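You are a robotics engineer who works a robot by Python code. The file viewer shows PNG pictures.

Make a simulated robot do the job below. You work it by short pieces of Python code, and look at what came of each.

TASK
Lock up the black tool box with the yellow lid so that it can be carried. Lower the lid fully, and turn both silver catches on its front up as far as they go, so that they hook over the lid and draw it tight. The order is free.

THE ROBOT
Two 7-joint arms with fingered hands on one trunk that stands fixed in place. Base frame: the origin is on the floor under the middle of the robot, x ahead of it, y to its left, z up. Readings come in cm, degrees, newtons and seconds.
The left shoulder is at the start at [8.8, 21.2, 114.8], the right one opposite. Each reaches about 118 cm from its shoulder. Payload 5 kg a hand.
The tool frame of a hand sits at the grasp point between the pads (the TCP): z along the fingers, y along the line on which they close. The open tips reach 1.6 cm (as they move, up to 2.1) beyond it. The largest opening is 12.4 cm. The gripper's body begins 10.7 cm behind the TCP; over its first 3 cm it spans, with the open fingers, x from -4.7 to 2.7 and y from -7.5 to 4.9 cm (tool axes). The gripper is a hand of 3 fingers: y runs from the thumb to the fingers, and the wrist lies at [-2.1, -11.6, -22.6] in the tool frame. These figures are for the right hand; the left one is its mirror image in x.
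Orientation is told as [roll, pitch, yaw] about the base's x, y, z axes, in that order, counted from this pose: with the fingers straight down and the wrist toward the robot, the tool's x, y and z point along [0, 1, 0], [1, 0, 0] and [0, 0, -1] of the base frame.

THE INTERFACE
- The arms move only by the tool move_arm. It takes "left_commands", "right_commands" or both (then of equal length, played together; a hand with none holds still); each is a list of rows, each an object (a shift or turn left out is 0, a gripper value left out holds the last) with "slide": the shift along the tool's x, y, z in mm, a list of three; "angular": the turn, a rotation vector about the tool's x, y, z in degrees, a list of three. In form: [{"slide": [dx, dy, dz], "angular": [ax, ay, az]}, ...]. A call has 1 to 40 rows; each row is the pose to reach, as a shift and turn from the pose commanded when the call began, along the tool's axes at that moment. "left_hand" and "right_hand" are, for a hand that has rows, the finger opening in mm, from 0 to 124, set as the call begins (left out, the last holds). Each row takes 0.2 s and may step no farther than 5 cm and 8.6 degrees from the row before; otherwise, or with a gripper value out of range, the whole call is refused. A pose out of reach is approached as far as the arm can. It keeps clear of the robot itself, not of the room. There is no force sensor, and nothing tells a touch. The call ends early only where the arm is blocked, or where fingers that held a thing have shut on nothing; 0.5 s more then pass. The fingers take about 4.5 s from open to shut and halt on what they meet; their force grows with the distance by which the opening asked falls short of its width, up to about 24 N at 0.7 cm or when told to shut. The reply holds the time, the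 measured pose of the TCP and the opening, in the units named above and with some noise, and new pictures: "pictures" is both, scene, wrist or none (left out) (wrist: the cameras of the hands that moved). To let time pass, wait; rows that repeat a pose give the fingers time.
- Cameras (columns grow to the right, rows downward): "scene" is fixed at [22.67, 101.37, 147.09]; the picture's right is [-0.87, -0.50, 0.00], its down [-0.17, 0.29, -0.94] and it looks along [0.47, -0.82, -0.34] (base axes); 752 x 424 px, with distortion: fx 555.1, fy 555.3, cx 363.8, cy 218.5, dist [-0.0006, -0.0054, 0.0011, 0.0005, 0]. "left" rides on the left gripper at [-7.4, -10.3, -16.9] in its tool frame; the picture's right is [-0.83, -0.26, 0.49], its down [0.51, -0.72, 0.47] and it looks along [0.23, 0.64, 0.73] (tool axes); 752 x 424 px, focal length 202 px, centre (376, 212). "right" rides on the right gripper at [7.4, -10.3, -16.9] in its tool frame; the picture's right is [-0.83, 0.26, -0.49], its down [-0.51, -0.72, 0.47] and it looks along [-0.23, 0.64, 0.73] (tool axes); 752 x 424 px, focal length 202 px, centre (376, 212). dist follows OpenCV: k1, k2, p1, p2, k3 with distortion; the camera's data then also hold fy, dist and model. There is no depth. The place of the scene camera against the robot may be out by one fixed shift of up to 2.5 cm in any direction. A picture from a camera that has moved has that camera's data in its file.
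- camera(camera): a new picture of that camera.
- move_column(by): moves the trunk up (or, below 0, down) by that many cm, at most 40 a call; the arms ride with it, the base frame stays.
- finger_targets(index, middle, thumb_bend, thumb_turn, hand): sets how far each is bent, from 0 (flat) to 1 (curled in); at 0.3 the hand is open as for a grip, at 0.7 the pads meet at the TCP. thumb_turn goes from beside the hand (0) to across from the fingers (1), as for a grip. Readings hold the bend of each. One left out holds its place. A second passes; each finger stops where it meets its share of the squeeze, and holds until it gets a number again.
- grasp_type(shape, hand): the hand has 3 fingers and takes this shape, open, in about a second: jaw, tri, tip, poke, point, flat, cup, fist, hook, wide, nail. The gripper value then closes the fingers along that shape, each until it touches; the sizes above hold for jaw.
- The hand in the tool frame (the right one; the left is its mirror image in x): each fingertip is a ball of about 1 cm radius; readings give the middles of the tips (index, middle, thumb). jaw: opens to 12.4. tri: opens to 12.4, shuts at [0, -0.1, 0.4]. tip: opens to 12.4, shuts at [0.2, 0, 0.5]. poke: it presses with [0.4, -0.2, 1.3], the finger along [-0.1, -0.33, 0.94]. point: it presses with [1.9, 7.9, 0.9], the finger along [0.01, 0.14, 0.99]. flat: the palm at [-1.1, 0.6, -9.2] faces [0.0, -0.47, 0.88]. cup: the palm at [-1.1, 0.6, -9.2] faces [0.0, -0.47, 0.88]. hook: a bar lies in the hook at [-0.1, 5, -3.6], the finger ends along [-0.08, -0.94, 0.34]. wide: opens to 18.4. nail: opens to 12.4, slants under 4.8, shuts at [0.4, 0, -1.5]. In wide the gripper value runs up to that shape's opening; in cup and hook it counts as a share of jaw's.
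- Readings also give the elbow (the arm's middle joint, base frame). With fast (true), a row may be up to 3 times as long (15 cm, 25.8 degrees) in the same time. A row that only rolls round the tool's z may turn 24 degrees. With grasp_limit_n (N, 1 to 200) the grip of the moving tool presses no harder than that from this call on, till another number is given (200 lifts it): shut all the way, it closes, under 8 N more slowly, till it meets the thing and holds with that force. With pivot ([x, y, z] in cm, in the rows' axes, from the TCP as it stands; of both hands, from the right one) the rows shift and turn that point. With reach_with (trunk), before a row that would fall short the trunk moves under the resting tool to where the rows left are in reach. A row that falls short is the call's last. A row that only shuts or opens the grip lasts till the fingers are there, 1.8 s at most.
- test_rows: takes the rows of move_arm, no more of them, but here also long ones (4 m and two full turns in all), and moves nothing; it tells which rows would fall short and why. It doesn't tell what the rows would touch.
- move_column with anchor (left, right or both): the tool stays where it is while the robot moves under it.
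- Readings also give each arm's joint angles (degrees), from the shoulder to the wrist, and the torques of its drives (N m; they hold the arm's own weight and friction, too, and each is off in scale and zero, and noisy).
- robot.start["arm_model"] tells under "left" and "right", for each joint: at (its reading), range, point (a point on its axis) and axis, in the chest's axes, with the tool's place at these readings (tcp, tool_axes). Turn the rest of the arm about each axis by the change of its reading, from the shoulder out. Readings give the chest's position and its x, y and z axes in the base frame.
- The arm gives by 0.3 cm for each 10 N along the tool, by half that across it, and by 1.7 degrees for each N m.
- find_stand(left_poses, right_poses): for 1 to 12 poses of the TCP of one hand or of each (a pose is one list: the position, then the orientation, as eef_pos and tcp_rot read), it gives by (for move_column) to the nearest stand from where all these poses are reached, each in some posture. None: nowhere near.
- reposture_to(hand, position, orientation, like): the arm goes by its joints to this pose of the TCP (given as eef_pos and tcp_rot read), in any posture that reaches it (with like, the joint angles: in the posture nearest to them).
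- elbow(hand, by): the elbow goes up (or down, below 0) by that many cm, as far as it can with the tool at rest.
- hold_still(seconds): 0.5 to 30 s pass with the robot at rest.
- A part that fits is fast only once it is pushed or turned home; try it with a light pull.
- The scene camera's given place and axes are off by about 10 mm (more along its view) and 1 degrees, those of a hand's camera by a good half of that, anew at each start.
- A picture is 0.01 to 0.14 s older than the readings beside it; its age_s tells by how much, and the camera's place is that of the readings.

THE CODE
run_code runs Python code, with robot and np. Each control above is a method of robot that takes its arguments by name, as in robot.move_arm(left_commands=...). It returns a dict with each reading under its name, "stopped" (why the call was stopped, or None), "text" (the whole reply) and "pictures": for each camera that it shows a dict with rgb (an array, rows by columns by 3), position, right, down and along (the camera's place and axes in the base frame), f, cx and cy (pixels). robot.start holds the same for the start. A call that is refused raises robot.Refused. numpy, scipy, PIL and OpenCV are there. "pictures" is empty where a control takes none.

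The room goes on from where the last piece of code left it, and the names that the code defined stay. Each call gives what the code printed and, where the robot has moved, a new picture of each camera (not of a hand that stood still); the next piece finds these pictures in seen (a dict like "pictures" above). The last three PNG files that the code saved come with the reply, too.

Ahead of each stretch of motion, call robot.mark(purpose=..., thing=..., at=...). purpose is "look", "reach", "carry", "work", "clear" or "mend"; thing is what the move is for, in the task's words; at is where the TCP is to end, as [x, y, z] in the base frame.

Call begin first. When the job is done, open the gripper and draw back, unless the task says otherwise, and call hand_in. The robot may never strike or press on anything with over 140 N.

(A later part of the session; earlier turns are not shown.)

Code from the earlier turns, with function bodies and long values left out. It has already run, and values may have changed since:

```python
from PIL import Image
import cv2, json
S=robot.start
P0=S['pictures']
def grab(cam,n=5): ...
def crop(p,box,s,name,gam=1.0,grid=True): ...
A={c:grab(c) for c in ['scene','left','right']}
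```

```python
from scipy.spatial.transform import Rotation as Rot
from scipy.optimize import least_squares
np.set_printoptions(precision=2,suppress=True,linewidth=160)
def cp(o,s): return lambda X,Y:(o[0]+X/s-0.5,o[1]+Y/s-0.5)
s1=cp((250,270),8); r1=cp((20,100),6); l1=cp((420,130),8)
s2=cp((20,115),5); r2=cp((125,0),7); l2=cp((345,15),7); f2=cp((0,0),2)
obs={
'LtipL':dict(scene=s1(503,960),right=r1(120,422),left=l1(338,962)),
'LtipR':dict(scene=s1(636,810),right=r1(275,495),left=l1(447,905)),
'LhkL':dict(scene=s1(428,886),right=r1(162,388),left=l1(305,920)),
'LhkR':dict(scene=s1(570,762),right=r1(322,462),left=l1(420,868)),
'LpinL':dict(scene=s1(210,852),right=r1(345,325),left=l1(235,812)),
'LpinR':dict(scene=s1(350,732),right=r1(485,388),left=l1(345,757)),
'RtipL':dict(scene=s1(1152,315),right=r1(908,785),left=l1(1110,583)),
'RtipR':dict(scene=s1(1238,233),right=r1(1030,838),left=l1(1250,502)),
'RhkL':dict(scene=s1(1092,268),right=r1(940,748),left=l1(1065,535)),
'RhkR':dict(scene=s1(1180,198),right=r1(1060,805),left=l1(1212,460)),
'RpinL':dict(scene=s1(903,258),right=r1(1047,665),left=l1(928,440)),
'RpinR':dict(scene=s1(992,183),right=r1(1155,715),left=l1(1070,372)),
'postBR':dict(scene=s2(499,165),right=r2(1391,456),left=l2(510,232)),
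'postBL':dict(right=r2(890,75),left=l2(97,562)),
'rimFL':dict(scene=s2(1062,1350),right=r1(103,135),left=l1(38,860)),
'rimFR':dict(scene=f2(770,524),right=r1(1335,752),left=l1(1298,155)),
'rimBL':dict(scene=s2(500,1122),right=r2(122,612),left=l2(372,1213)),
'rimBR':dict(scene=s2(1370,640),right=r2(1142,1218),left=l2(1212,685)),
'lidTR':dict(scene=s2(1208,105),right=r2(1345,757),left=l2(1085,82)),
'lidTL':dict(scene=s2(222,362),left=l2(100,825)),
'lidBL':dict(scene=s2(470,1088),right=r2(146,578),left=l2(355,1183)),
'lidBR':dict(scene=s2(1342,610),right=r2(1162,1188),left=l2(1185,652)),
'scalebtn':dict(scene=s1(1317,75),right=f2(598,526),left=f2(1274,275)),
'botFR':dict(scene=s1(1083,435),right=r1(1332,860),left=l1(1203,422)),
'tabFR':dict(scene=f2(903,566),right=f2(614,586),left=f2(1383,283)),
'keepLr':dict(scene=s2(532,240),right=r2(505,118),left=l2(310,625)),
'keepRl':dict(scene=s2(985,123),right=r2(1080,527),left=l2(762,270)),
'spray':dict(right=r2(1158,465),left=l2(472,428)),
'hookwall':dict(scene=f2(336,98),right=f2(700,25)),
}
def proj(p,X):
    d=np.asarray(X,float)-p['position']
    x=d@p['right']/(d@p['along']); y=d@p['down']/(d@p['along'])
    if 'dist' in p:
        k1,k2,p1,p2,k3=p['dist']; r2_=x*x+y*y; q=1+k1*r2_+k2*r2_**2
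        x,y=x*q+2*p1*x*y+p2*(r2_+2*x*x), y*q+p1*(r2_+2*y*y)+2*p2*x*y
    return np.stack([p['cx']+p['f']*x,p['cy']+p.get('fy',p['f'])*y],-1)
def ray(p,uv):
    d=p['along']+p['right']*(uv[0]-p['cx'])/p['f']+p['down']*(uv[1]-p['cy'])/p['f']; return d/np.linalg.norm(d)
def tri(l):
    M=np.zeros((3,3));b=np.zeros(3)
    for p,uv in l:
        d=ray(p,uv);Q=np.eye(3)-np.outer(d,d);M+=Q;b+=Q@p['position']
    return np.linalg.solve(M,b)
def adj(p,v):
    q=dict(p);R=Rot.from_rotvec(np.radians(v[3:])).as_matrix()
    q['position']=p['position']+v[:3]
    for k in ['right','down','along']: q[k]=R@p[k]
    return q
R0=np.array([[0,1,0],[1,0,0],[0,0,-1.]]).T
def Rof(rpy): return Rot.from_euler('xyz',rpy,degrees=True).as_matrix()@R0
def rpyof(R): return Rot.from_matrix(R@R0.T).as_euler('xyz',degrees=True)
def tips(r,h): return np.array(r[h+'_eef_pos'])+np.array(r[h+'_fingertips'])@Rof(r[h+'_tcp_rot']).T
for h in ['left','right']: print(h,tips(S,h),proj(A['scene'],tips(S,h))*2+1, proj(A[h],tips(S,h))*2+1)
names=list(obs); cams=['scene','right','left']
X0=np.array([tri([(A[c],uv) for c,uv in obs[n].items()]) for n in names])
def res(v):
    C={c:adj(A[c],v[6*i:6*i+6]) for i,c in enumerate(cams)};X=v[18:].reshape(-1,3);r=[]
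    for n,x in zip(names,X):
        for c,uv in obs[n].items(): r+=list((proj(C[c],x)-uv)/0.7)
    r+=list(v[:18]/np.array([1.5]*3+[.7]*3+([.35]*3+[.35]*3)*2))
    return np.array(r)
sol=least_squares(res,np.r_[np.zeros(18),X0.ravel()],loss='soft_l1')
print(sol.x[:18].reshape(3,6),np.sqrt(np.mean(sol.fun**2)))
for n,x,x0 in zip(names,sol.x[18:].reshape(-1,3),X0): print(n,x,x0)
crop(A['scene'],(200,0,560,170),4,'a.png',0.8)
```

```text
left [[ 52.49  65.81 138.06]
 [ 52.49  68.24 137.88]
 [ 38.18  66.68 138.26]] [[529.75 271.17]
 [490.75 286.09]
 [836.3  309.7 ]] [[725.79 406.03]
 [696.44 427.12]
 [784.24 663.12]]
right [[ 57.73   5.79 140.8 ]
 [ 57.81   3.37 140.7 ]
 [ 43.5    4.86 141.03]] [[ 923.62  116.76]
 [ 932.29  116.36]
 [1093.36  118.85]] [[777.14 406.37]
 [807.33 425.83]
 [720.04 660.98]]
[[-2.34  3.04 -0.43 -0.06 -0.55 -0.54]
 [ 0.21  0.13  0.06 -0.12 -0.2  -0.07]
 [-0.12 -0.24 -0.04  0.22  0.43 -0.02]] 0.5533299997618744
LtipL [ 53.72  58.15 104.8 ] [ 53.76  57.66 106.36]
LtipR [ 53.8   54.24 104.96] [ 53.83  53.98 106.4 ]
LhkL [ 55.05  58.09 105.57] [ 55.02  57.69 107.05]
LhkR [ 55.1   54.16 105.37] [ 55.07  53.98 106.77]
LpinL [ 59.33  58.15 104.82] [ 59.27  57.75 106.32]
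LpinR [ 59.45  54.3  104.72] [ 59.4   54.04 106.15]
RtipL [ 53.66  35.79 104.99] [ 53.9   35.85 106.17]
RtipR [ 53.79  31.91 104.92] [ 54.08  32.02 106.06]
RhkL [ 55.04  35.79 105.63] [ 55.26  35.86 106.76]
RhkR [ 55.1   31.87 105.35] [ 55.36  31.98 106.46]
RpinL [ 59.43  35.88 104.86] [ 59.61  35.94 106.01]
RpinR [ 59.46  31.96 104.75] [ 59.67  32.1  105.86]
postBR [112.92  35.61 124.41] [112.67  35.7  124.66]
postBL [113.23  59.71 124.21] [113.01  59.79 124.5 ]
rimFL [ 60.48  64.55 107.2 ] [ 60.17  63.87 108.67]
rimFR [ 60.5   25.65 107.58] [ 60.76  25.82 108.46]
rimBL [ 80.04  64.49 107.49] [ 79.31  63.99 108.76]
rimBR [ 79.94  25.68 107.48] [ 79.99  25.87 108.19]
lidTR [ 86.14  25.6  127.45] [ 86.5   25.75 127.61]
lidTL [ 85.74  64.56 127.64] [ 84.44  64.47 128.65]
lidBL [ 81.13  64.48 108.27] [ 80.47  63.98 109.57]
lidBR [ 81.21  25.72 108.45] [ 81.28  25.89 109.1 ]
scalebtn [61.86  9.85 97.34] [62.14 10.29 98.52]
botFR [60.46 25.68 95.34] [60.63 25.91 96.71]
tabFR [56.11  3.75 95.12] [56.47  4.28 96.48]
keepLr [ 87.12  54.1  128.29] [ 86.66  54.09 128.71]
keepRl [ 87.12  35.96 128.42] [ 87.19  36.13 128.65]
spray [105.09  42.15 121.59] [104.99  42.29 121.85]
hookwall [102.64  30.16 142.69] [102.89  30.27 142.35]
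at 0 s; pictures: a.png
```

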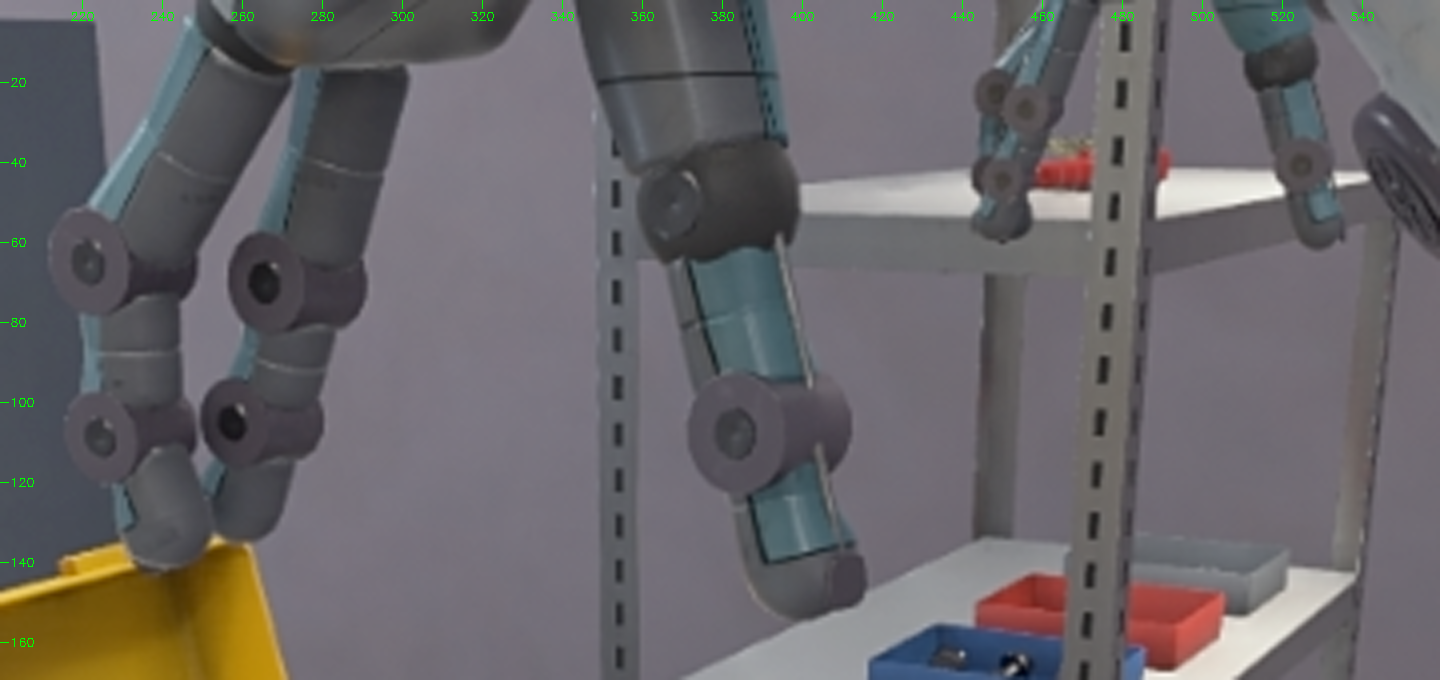

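```python
s3=cp((200,0),4)
TL=tips(S,'left');TR=tips(S,'right')
known=[(TL[0],s3(245,506)),(TL[1],s3(165,532)),(TL[2],s3(803,572)),(TR[0],s3(994,218)),(TR[2],s3(1319,226))]
def res2(v):
    C=adj(A['scene'],v[:6])
    return np.r_[res(v),np.concatenate([(proj(C,x)-uv)/1.5 for x,uv in known])]
sol=least_squares(res2,sol.x,loss='soft_l1')
print(sol.x[:18].reshape(3,6),np.sqrt(np.mean(sol.fun**2)),sol.fun[-10:]*1.5)
PT=dict(zip(names,sol.x[18:].reshape(-1,3)))
for n,x in PT.items(): print(n,x)
C={c:adj(A[c],sol.x[6*i:6*i+6]) for i,c in enumerate(cams)}
def onplane(p,uv,ax,val):
    d=ray(p,uv);return p['position']+d*(val-p['position'][ax])/d[ax]
yL=PT['rimFL'][1]+0.2
for uv in [(106,398),(118,375),(210,372),(345,1083),(455,1085)]: print(uv,onplane(C['scene'],s2(*uv),1,yL))
```

```text
[[-2.4   3.01 -0.14  0.13 -0.31 -0.6 ]
 [ 0.09  0.1  -0.   -0.03  0.01 -0.16]
 [-0.18 -0.28 -0.02  0.35  0.63 -0.1 ]] 0.5626614930763428 [-1.22  0.34  0.76  0.5   0.03 -1.38  0.62  1.51  0.33 -0.18]
LtipL [ 53.48  58.18 104.75]
LtipR [ 53.55  54.27 104.91]
LhkL [ 54.81  58.12 105.52]
LhkR [ 54.85  54.19 105.31]
LpinL [ 59.09  58.18 104.75]
LpinR [ 59.2   54.33 104.64]
RtipL [ 53.38  35.83 104.89]
RtipR [ 53.51  31.96 104.8 ]
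RhkL [ 54.77  35.83 105.53]
RhkR [ 54.81  31.91 105.24]
RpinL [ 59.16  35.91 104.74]
RpinR [ 59.18  32.   104.62]
postBR [112.73  35.53 124.08]
postBL [113.07  59.63 123.94]
rimFL [ 60.25  64.57 107.15]
rimFR [ 60.23  25.67 107.42]
rimBL [ 79.83  64.49 107.36]
rimBR [ 79.68  25.67 107.24]
lidTR [ 85.94  25.55 127.21]
lidTL [ 85.57  64.51 127.52]
lidBL [ 80.92  64.48 108.13]
lidBR [ 80.95  25.71 108.21]
scalebtn [61.53  9.87 97.11]
botFR [60.14 25.72 95.16]
tabFR [55.77  3.77 94.89]
keepLr [ 86.95  54.05 128.12]
keepRl [ 86.92  35.9  128.21]
spray [104.89  42.08 121.32]
hookwall [102.48  30.06 142.41]
(106, 398) [ 90.41  64.77 125.94]
(118, 375) [ 89.65  64.77 126.66]
(210, 372) [ 85.66  64.77 127.3 ]
(345, 1083) [ 85.91  64.77 106.92]
(455, 1085) [ 81.03  64.77 108.27]
at 0 s; pictures: none, as the robot has not moved
```

```python
H=np.array([80.65,0,107.35])
def lidpt(th,r,n,y):
    t=np.radians(th); return np.array([H[0]-r*np.cos(t)+n*np.sin(t),y,H[2]+r*np.sin(t)+n*np.cos(t)])
def lidco(X,th=104.1):
    t=np.radians(th);d=X-H;return np.array([-d[0]*np.cos(t)+d[2]*np.sin(t),d[0]*np.sin(t)+d[2]*np.cos(t),X[1]])
print('inner corner',lidco(tri([(C['scene'],s2(1243,615)),(C['left'],l2(1098,635)),(C['right'],r2(1195,1133))])))
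def boxedges(f,a,b,c):
    E=[]
    for i in (0,1):
        for j in (0,1):
            E+=[(f(a[0],b[i],c[j]),f(a[1],b[i],c[j])),(f(a[i],b[0],c[j]),f(a[i],b[1],c[j])),(f(a[i],b[j],c[0]),f(a[i],b[j],c[1]))]
    return E
def overlay(p,box,s,name,E=(),pts=(),gam=0.85):
    im=crop(p,box,s,name,gam).copy()
    T=lambda X:tuple(int(v) for v in np.round((proj(p,X)-box[:2]+0.5)*s))
    for a,b in E: cv2.line(im,T(a),T(b),(255,0,255),1,cv2.LINE_AA)
    for a in pts: cv2.circle(im,T(a),3,(0,255,255),-1)
    Image.fromarray(im).save(name)
BOX=boxedges(lambda x,y,z:np.array([x,y,z]),(60.0,80.0),(25.45,64.75),(95,107.3))
def LID(th,t=5.0): return boxedges(lambda r,n,y:lidpt(th,r,n,y),(0.65,20.7),(0,t),(25.45,64.75))
overlay(C['scene'],(20,115,410,424),3,'a.png',BOX+LID(104.1))
overlay(C['right'],(25,0,345,250),5,'b.png',BOX+LID(104.1))
overlay(C['left'],(345,15,595,260),5,'c.png',BOX+LID(104.1))
def Rp(phi,yaw=0,roll=0): return Rof([roll,-phi,yaw])
cmd={h:(np.array(S[h+'_eef_pos']),Rof(S[h+'_tcp_rot'])) for h in ['left','right']}
def rows(h,poses):
    p0,Rr=cmd[h]
    return [dict(slide=list(map(float,Rr.T@(p-p0)*10)),angular=list(map(float,Rot.from_matrix(Rr.T@R).as_rotvec(degrees=True)))) for p,R in poses]
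for dl in (0,14):
    ps=[(lidpt(104,26,2.5,45),Rp(-14+dl))]+[(lidpt(th,20.3,2.5,45),Rp(90-th+dl*(th/104))) for th in (104,90,75,60,45,30,15,6)]
    print(robot.test_rows(left_commands=rows('left',ps))['text'])
```

```text
inner corner [ 1.24  4.39 26.39]
every row is in reach
left fingertips at the last pose, as now bent (base frame): [[61.7, 44.1, 118.9], [61.8, 46.6, 118.9], [60.0, 45.0, 104.7]]
every row is in reach
left fingertips at the last pose, as now bent (base frame): [[61.6, 44.1, 119.0], [61.7, 46.6, 118.9], [60.1, 45.0, 104.7]]
at 0 s; pictures: scene, a.png, b.png, c.png
```

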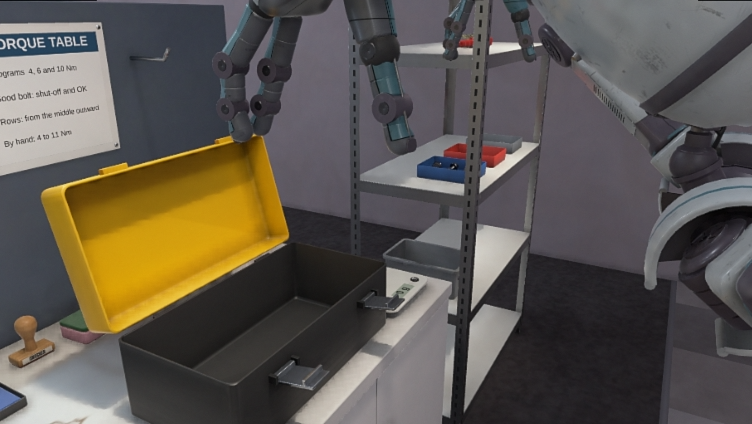

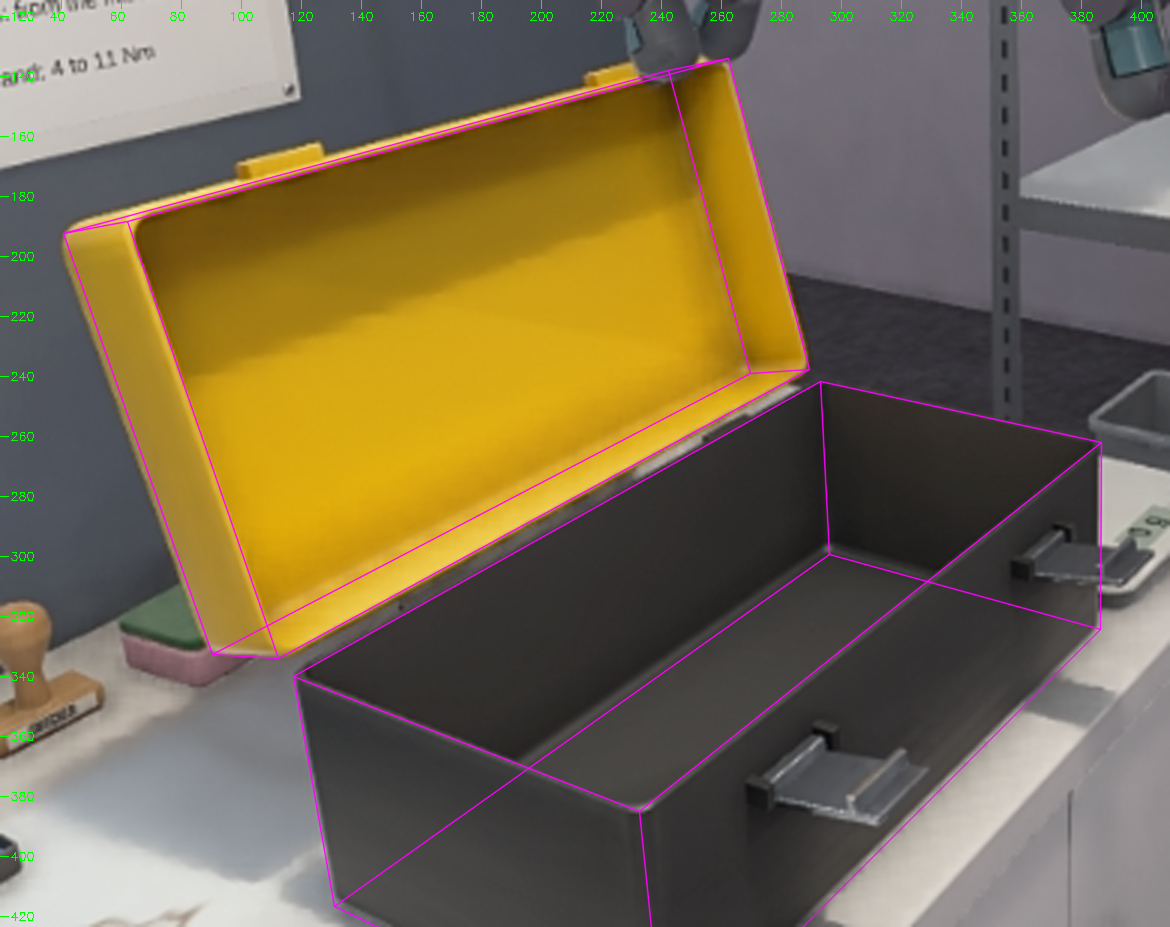

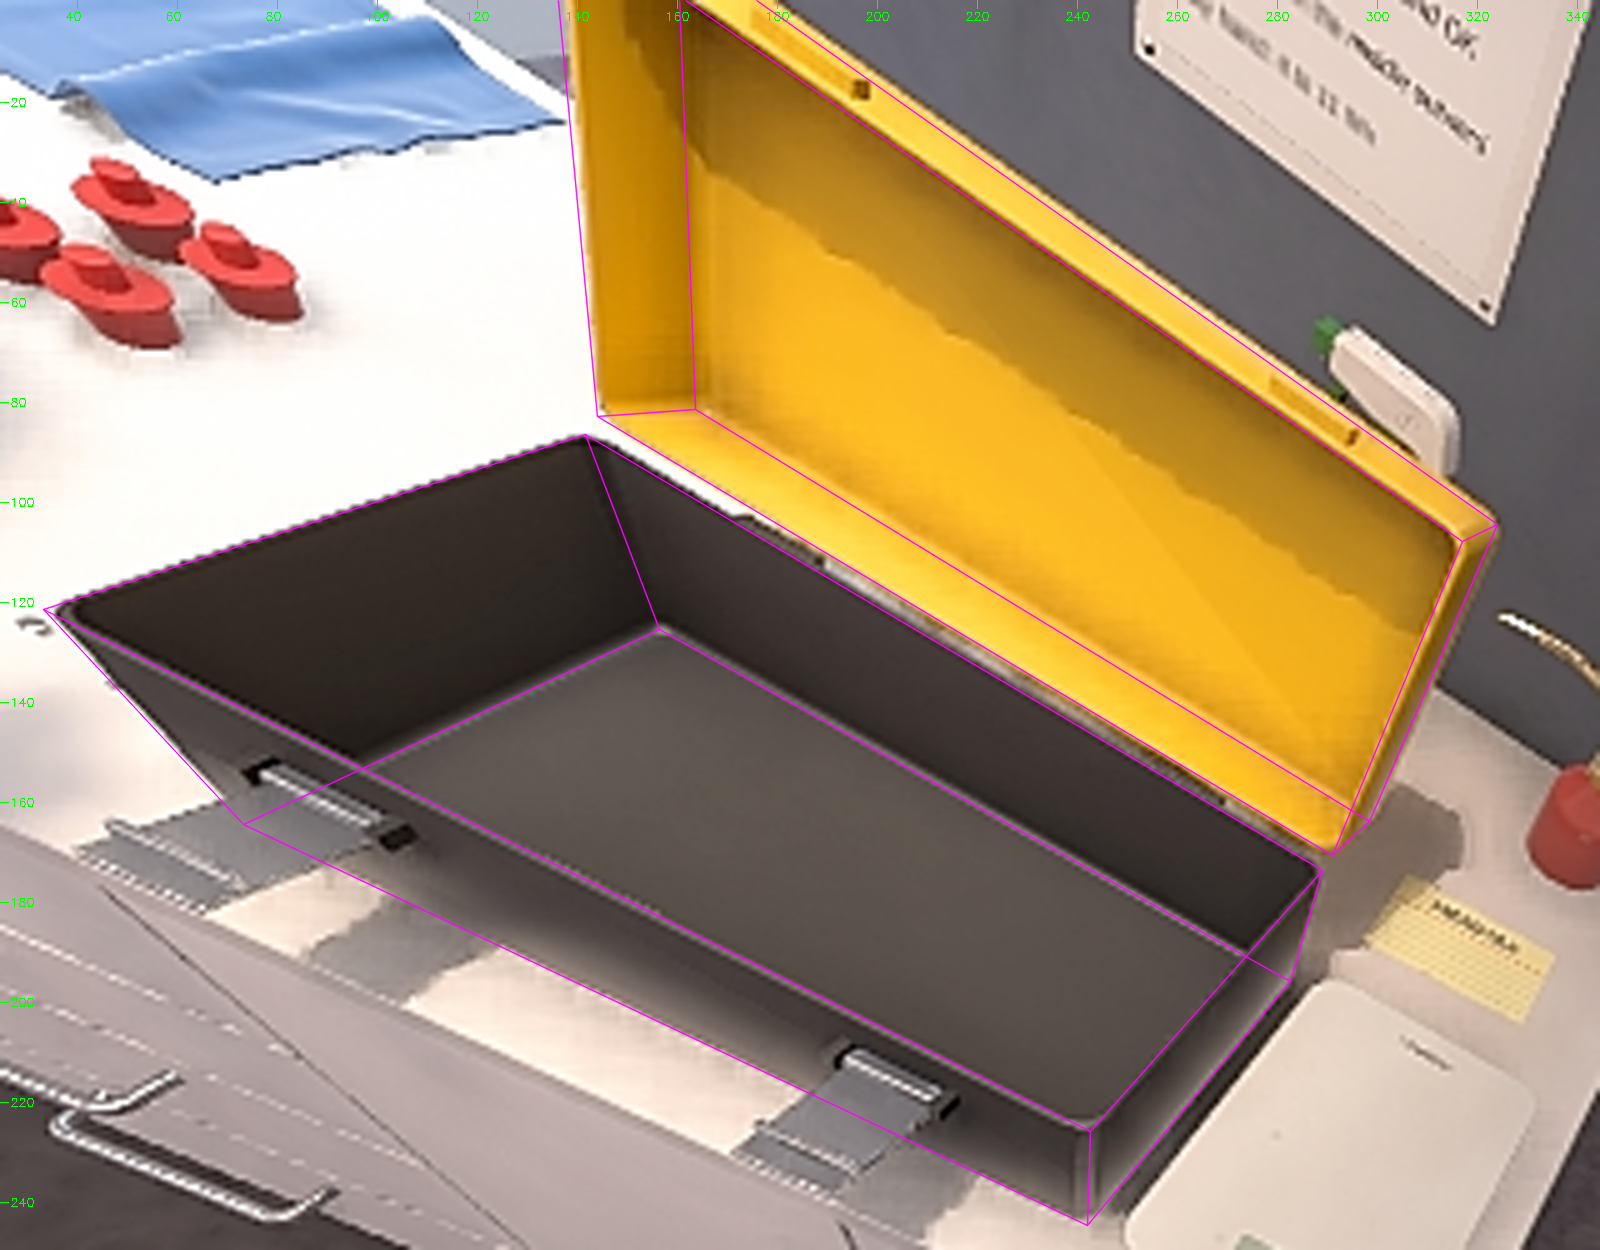

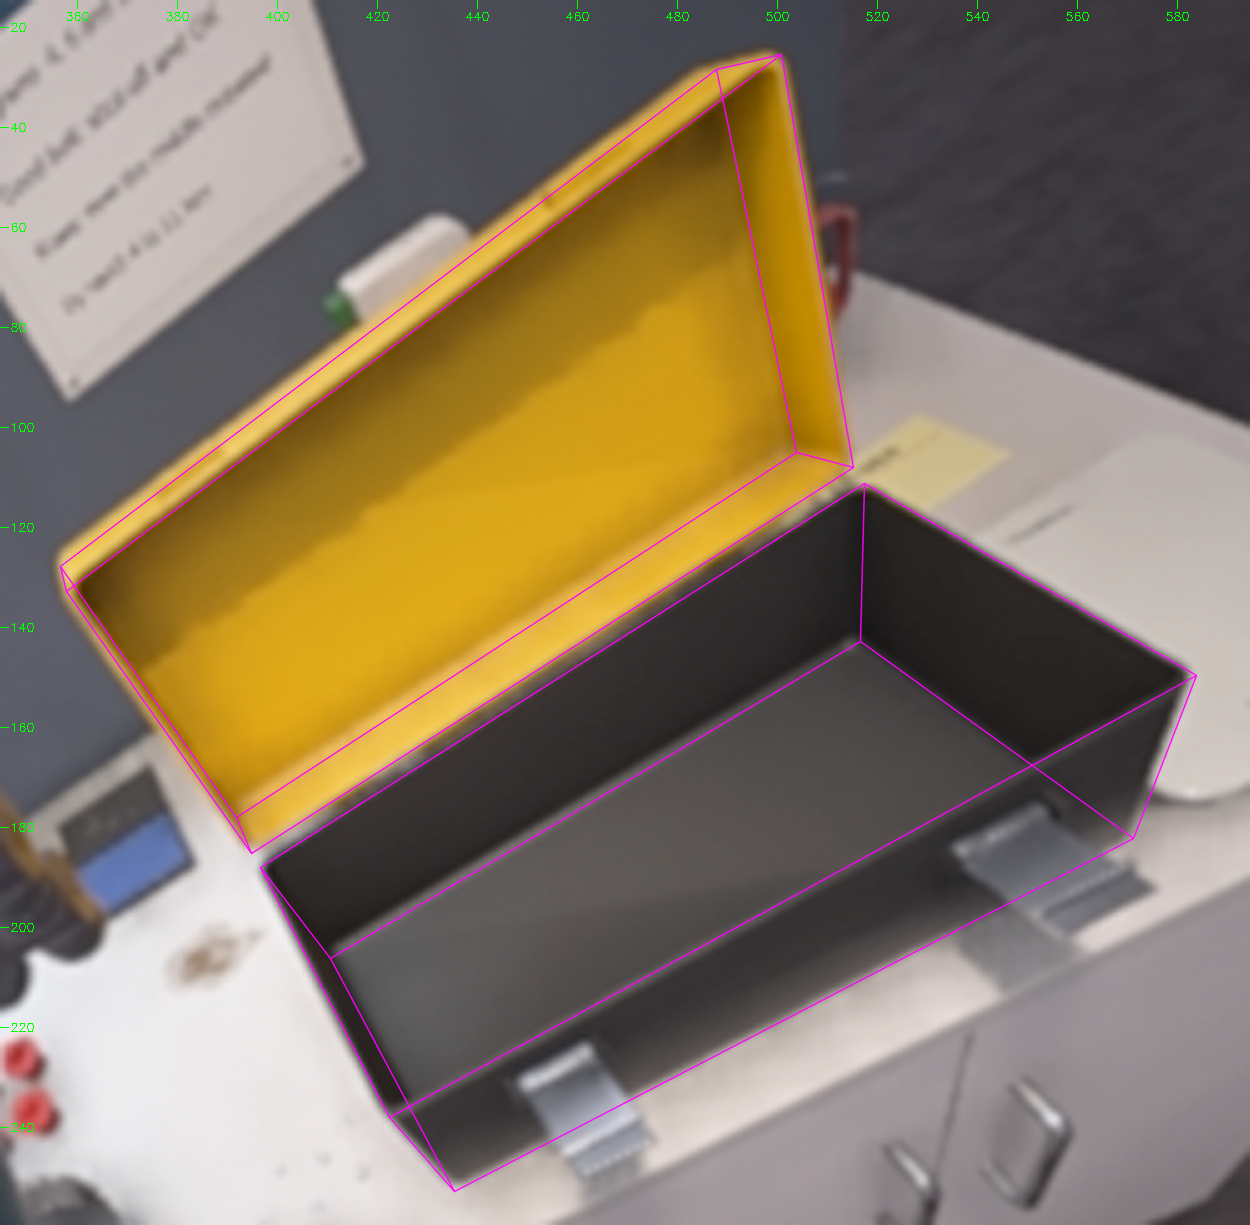

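```python
def at(P,R,off): return (np.array(P,float)-R@np.array(off,float),R)
TH=[0,-4.0,0.9]
arc=[(lidpt(104,26,2.5,45),Rp(-14))]+[(lidpt(th,20.3,2.5,45),Rp(90-th)) for th in (104,90,75,60,45,30,15,6)]
for phi in (60,75,90):
  for yaw in (0,-20):
    ps=arc+[at([52,45,104],Rp(phi),TH),at([54.5,56.2,102.5],Rp(phi),TH),at([58,56.2,109],Rp(phi),TH),at([51,45,105],Rp(phi),TH),at([54.5,33.9,102.5],Rp(phi,yaw),TH),at([58,33.9,109],Rp(phi,yaw),TH)]
    r=robot.test_rows(left_commands=rows('left',ps)); print(phi,yaw,r['text'])
print(r.keys())
```

```text
60 0 left hand would fall short: row 10, 13, 14, 15 (row 10: joint 4 at its end (1 is at the shoulder); short by 3.8 cm and 10.0 degrees; the last pose is in reach with the trunk moved by 15.0 cm; with reach_with the robot looks for a place from which the rows are in reach)
left fingertips at the last pose, as now bent (base frame): [[63.0, 33.0, 118.8], [63.1, 35.5, 118.8], [55.7, 33.9, 106.5]]
60 -20 left hand would fall short: row 10, 13, 14, 15 (row 10: joint 4 at its end (1 is at the shoulder); short by 3.8 cm and 10.0 degrees; another posture of the arm reaches the last pose; with reach_with the robot looks for a place from which the rows are in reach)
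left fingertips at the last pose, as now bent (base frame): [[62.4, 31.3, 118.8], [63.3, 33.6, 118.8], [55.8, 34.6, 106.5]]
75 0 left hand would fall short: row 10, 13, 14, 15 (row 10: joint 4 at its end (1 is at the shoulder); short by 2.3 cm and 2.0 degrees; the last pose is in reach with the trunk moved by 15.0 cm; with reach_with the robot looks for a place from which the rows are in reach)
left fingertips at the last pose, as now bent (base frame): [[60.3, 33.0, 119.8], [60.4, 35.5, 119.8], [56.4, 33.9, 106.1]]
75 -20 left hand would fall short: row 10, 13, 14 (row 10: joint 4 at its end (1 is at the shoulder); short by 2.3 cm and 2.0 degrees; another posture of the arm reaches the last pose; with reach_with the robot looks for a place from which the rows are in reach)
left fingertips at the last pose, as now bent (base frame): [[59.8, 32.2, 119.8], [60.8, 34.5, 119.8], [56.5, 34.4, 106.1]]
90 0 left hand would fall short: row 14, 15 (row 14: joint 4 at its end (1 is at the shoulder); short by 8.9 cm and 0.0 degrees; the last pose is in reach with the trunk moved by 10.0 cm; with reach_with the robot looks for a place from which the rows are in reach)
left fingertips at the last pose, as now bent (base frame): [[57.4, 33.0, 120.1], [57.5, 35.5, 120.1], [57.2, 33.9, 105.8]]
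90 -20 every row is in reach
left fingertips at the last pose, as now bent (base frame): [[57.1, 33.2, 120.1], [58.0, 35.5, 120.1], [57.2, 34.1, 105.8]]
dict_keys(['stopped', 'text', 'every row is in reach', 'left fingertips at the last pose, as now bent (base frame)', 'pictures'])
at 0 s; pictures: scene
```

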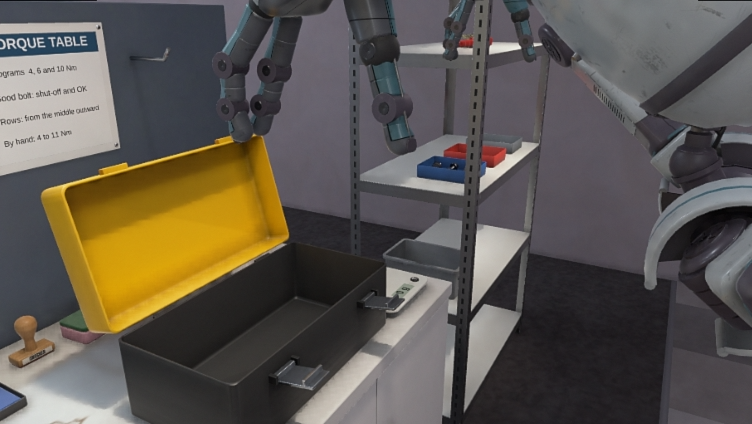

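```python
from scipy.interpolate import PchipInterpolator
def show(r,h='left'):
    print('stopped',r['stopped'])
    for k in ['time_s',h+'_eef_pos',h+'_tcp_rot',h+'_width',h+'_bend',h+'_fingertips',h+'_joint angles',h+'_joint torques',h+'_elbow','chest position']: print(k,r.get(k))
    print('tips',tips(r,h).tolist() and np.round(tips(r,h),2).tolist())
def go(poses,hand=None,h='left',**kw):
    global last
    a={h+'_commands':rows(h,poses)}
    if hand is not None: a[h+'_hand']=hand
    r=robot.move_arm(**a,**kw); last=r
    cmd[h]=poses[-1]
    show(r,h); print('aim',poses[-1][0],rpyof(poses[-1][1]))
    if r['stopped']: print(r['text'])
    return r
def bez(P,t):
    P=[np.array(p,float) for p in P]
    while len(P)>1: P=[a*(1-t)+b*t for a,b in zip(P,P[1:])]
    return P[0]
ease=lambda t:t*t*(3-2*t)
YG=49.5
pg=lidpt(104,25,2.5,YG)
p0=cmd['left'][0]
N=17
ps=[]
for i in range(1,N+1):
    t=ease(i/N)*0.7+0.3*i/N
    ps.append((bez([p0,[62,58,139],[90.5,YG,139.5],pg],t),Rp(-14*t)))
print(np.array([p for p,_ in ps]))
tr=robot.test_rows(left_commands=rows('left',ps));print(tr['text'])
if 'every row is in reach' in tr['text']:
    robot.mark(purpose='reach',thing='yellow lid',at=list(map(float,lidpt(104,20.4,2.5,YG))))
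    go(ps,hand=85)
```

```text
[[ 46.62  66.08 138.45]
 [ 48.59  65.1  138.52]
 [ 51.27  63.84 138.59]
 [ 54.59  62.37 138.66]
 [ 58.48  60.73 138.7 ]
 [ 62.77  59.02 138.67]
 [ 67.29  57.29 138.55]
 [ 71.81  55.63 138.3 ]
 [ 76.1   54.1  137.89]
 [ 79.96  52.76 137.3 ]
 [ 83.19  51.65 136.53]
 [ 85.71  50.79 135.61]
 [ 87.47  50.19 134.58]
 [ 88.54  49.8  133.5 ]
 [ 89.04  49.6  132.48]
 [ 89.17  49.52 131.61]
 [ 89.12  49.5  131.  ]]
every row is in reach
left fingertips at the last pose, as now bent (base frame): [[95.8, 48.5, 128.9], [95.8, 51.0, 128.8], [82.0, 49.4, 132.5]]
stopped None
time_s 3.9
left_eef_pos [89.08, 49.52, 130.87]
left_tcp_rot [0.0, 14.2, 0.0]
left_width 8.55
left_bend [0.43, 0.43, 0.42, 0.99]
left_fingertips [[-0.77, 5.15, 0.42], [1.53, 5.23, 0.48], [0.01, -5.29, 0.35]]
left_joint angles [-20.4, 146.1, 61.9, 32.9, 113.3, -88.8, -4.1]
left_joint torques [43.71, 14.19, 9.86, -3.9, 0.28, 0.79, 0.25]
left_elbow [43.17, 45.38, 138.27]
chest position [7.19, -0.0, 115.91]
tips [[93.97, 48.75, 129.2], [94.03, 51.05, 129.12], [83.87, 49.53, 131.83]]
aim [ 89.12  49.5  131.  ] [ 0. 14.  0.]
at 4 s; pictures: scene, left
```

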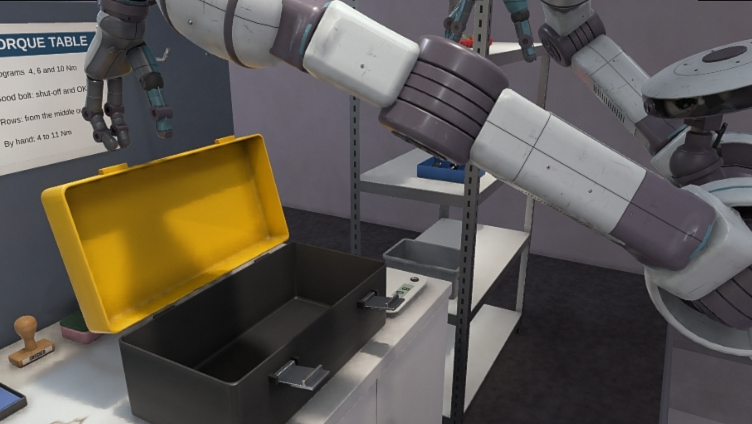

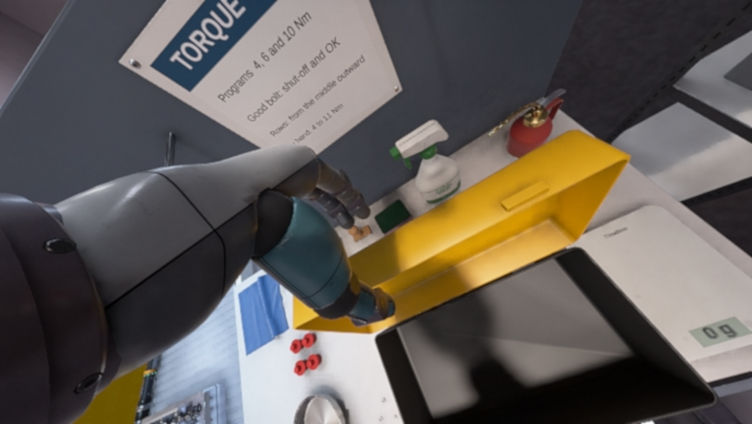

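```python
B={c:grab(c,4) for c in ['scene','left','right']}
rB=last
def handcam(p,R_now,v=None,R_ref=R0):
    v=sol.x[12:18] if v is None else v
    Q=R_now@R_ref.T
    return adj(p,np.r_[Q@v[:3],Q@v[3:]])
T=tips(last,'left')
cl=handcam(B['left'],cmd['left'][1])
overlay(cl,(270,80,752,424),3,'a.png',BOX+LID(104.1),T)
overlay(adj(B['scene'],sol.x[:6]),(20,60,290,260),5,'b.png',LID(104.1),T)
overlay(adj(B['right'],sol.x[6:12]),(125,0,345,200),6,'c.png',LID(104.1),T)
```

```text
at 4 s; pictures: a.png, b.png, c.png
```

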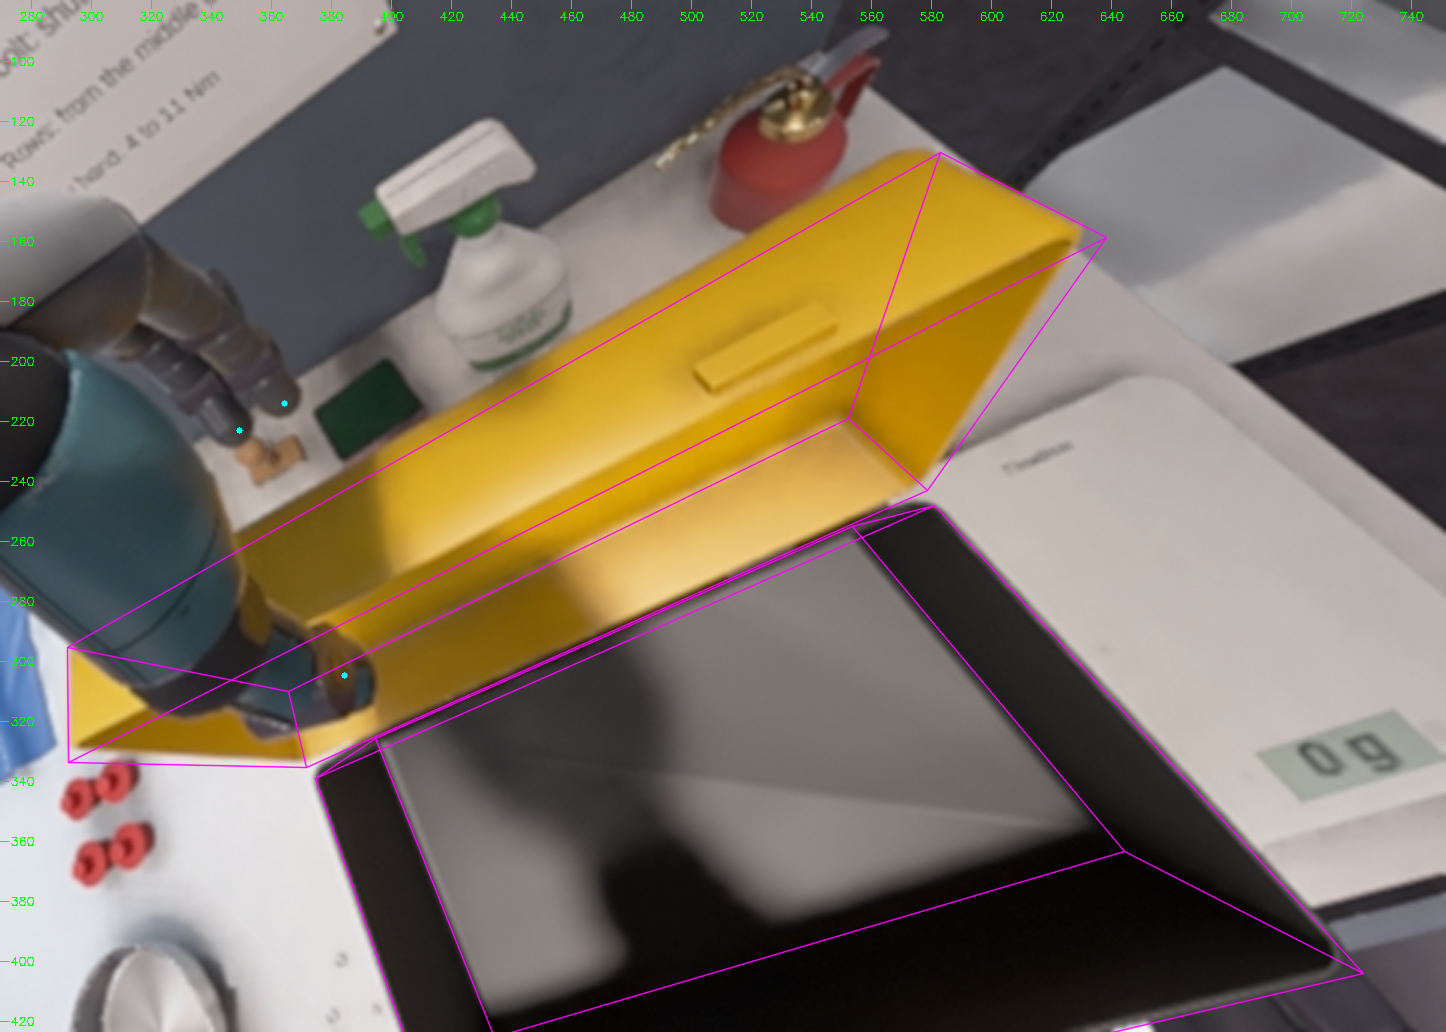

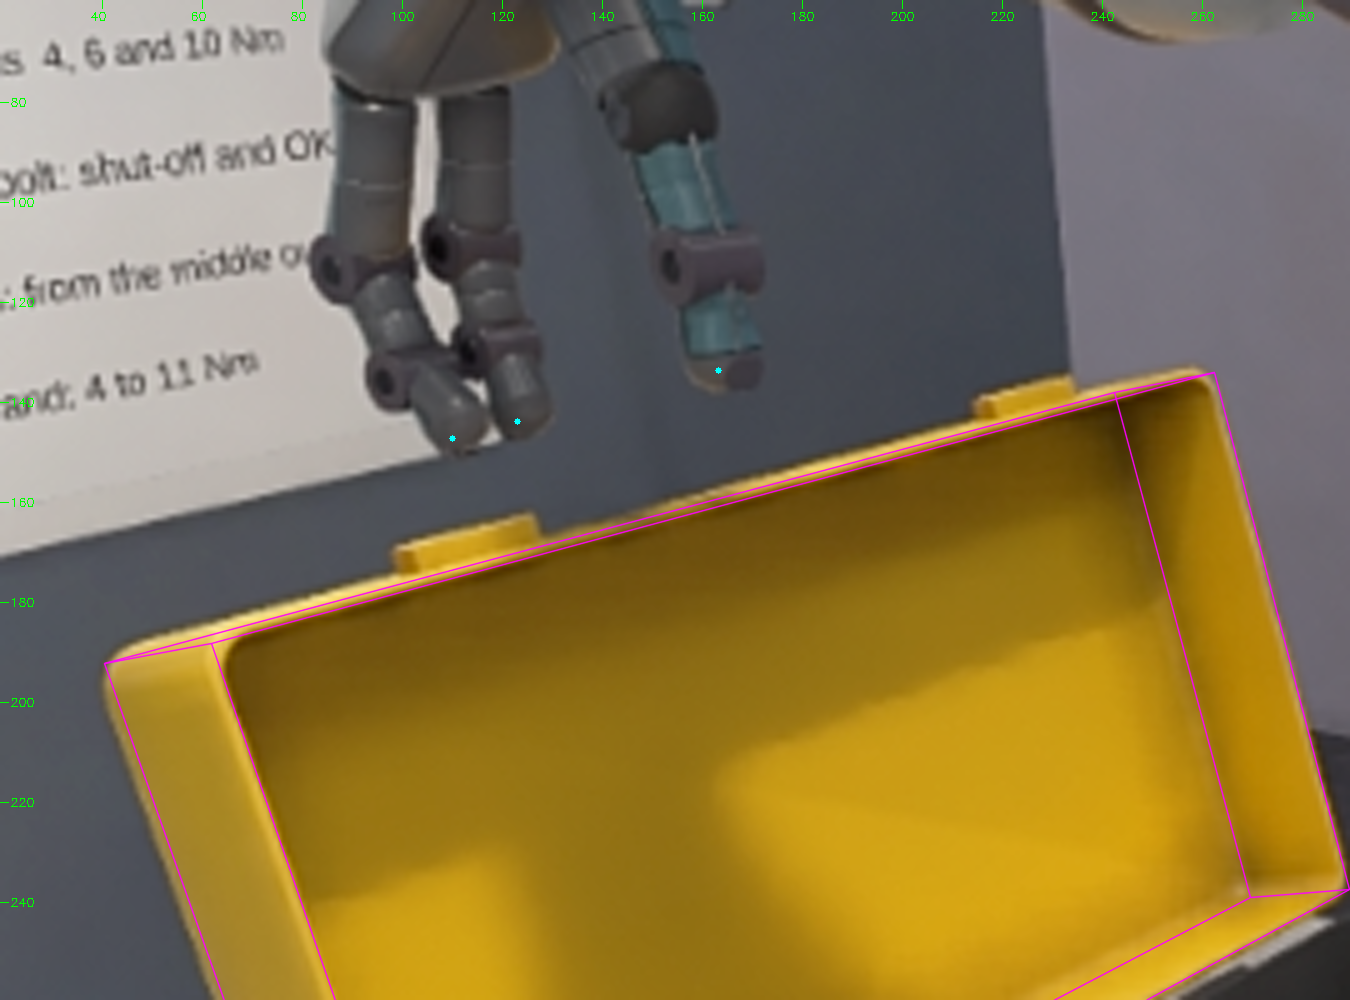

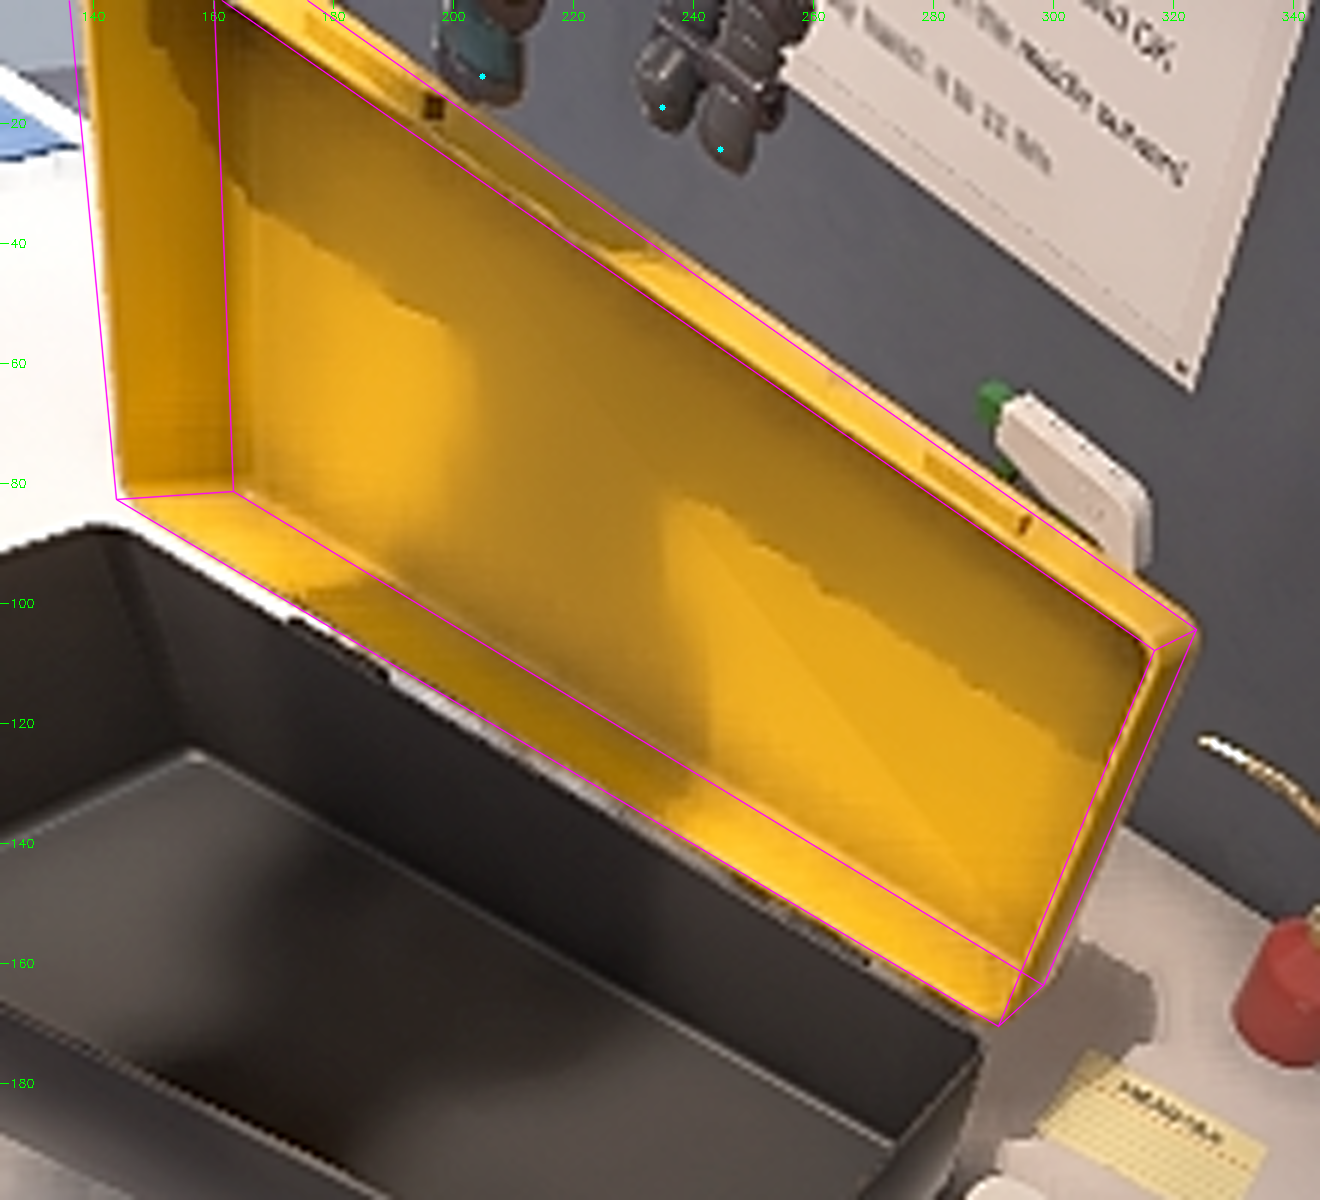

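```python
TH0=104.8; RG=20.3; NG=2.55
g=lidpt(TH0,RG,NG,YG); p0=cmd['left'][0]
down=[(p0+(g-p0)*t,Rp(-14-0.8*t)) for t in (0.25,0.55,0.8,0.95,1.0)]
arc=[(lidpt(th,RG,NG,YG),Rp(90-th)) for th in np.linspace(TH0,7,22)[1:]]
tr=robot.test_rows(left_commands=rows('left',down+arc));print(tr['text'])
if 'every row is in reach' in tr['text']:
    go(down+[down[-1]],hand=47,grasp_limit_n=6)
    B={c:grab(c,3) for c in ['scene','left','right']}
    T=tips(last,'left')
    overlay(handcam(B['left'],cmd['left'][1]),(250,130,500,380),4,'a.png',LID(TH0),T)
    overlay(adj(B['scene'],sol.x[:6]),(20,90,290,260),5,'b.png',[],T)
    overlay(adj(B['right'],sol.x[6:12]),(170,0,290,90),8,'c.png',[],T)
```

```text
every row is in reach
left fingertips at the last pose, as now bent (base frame): [[61.8, 48.7, 117.4], [61.8, 51.0, 117.4], [60.4, 49.5, 107.0]]
stopped None
time_s 5.6
left_eef_pos [88.57, 49.29, 127.55]
left_tcp_rot [0.4, 12.8, -0.1]
left_width 4.77
left_bend [0.55, 0.55, 0.55, 1.0]
left_fingertips [[-0.77, 3.23, 0.5], [1.6, 3.41, 0.26], [0.06, -3.41, 0.3]]
left_joint angles [-19.3, 140.7, 61.0, 44.5, 111.7, -83.7, 1.0]
left_joint torques [24.68, 10.48, 4.95, 0.69, 0.32, -4.02, -0.07]
left_elbow [40.5, 49.28, 137.3]
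chest position [7.06, -0.08, 115.9]
tips [[91.61, 48.52, 126.34], [91.84, 50.89, 126.55], [85.18, 49.36, 128.01]]
aim [ 88.3   49.5  126.33] [ 0.  14.8  0. ]
at 6 s; pictures: scene, left, a.png, b.png, c.png
```

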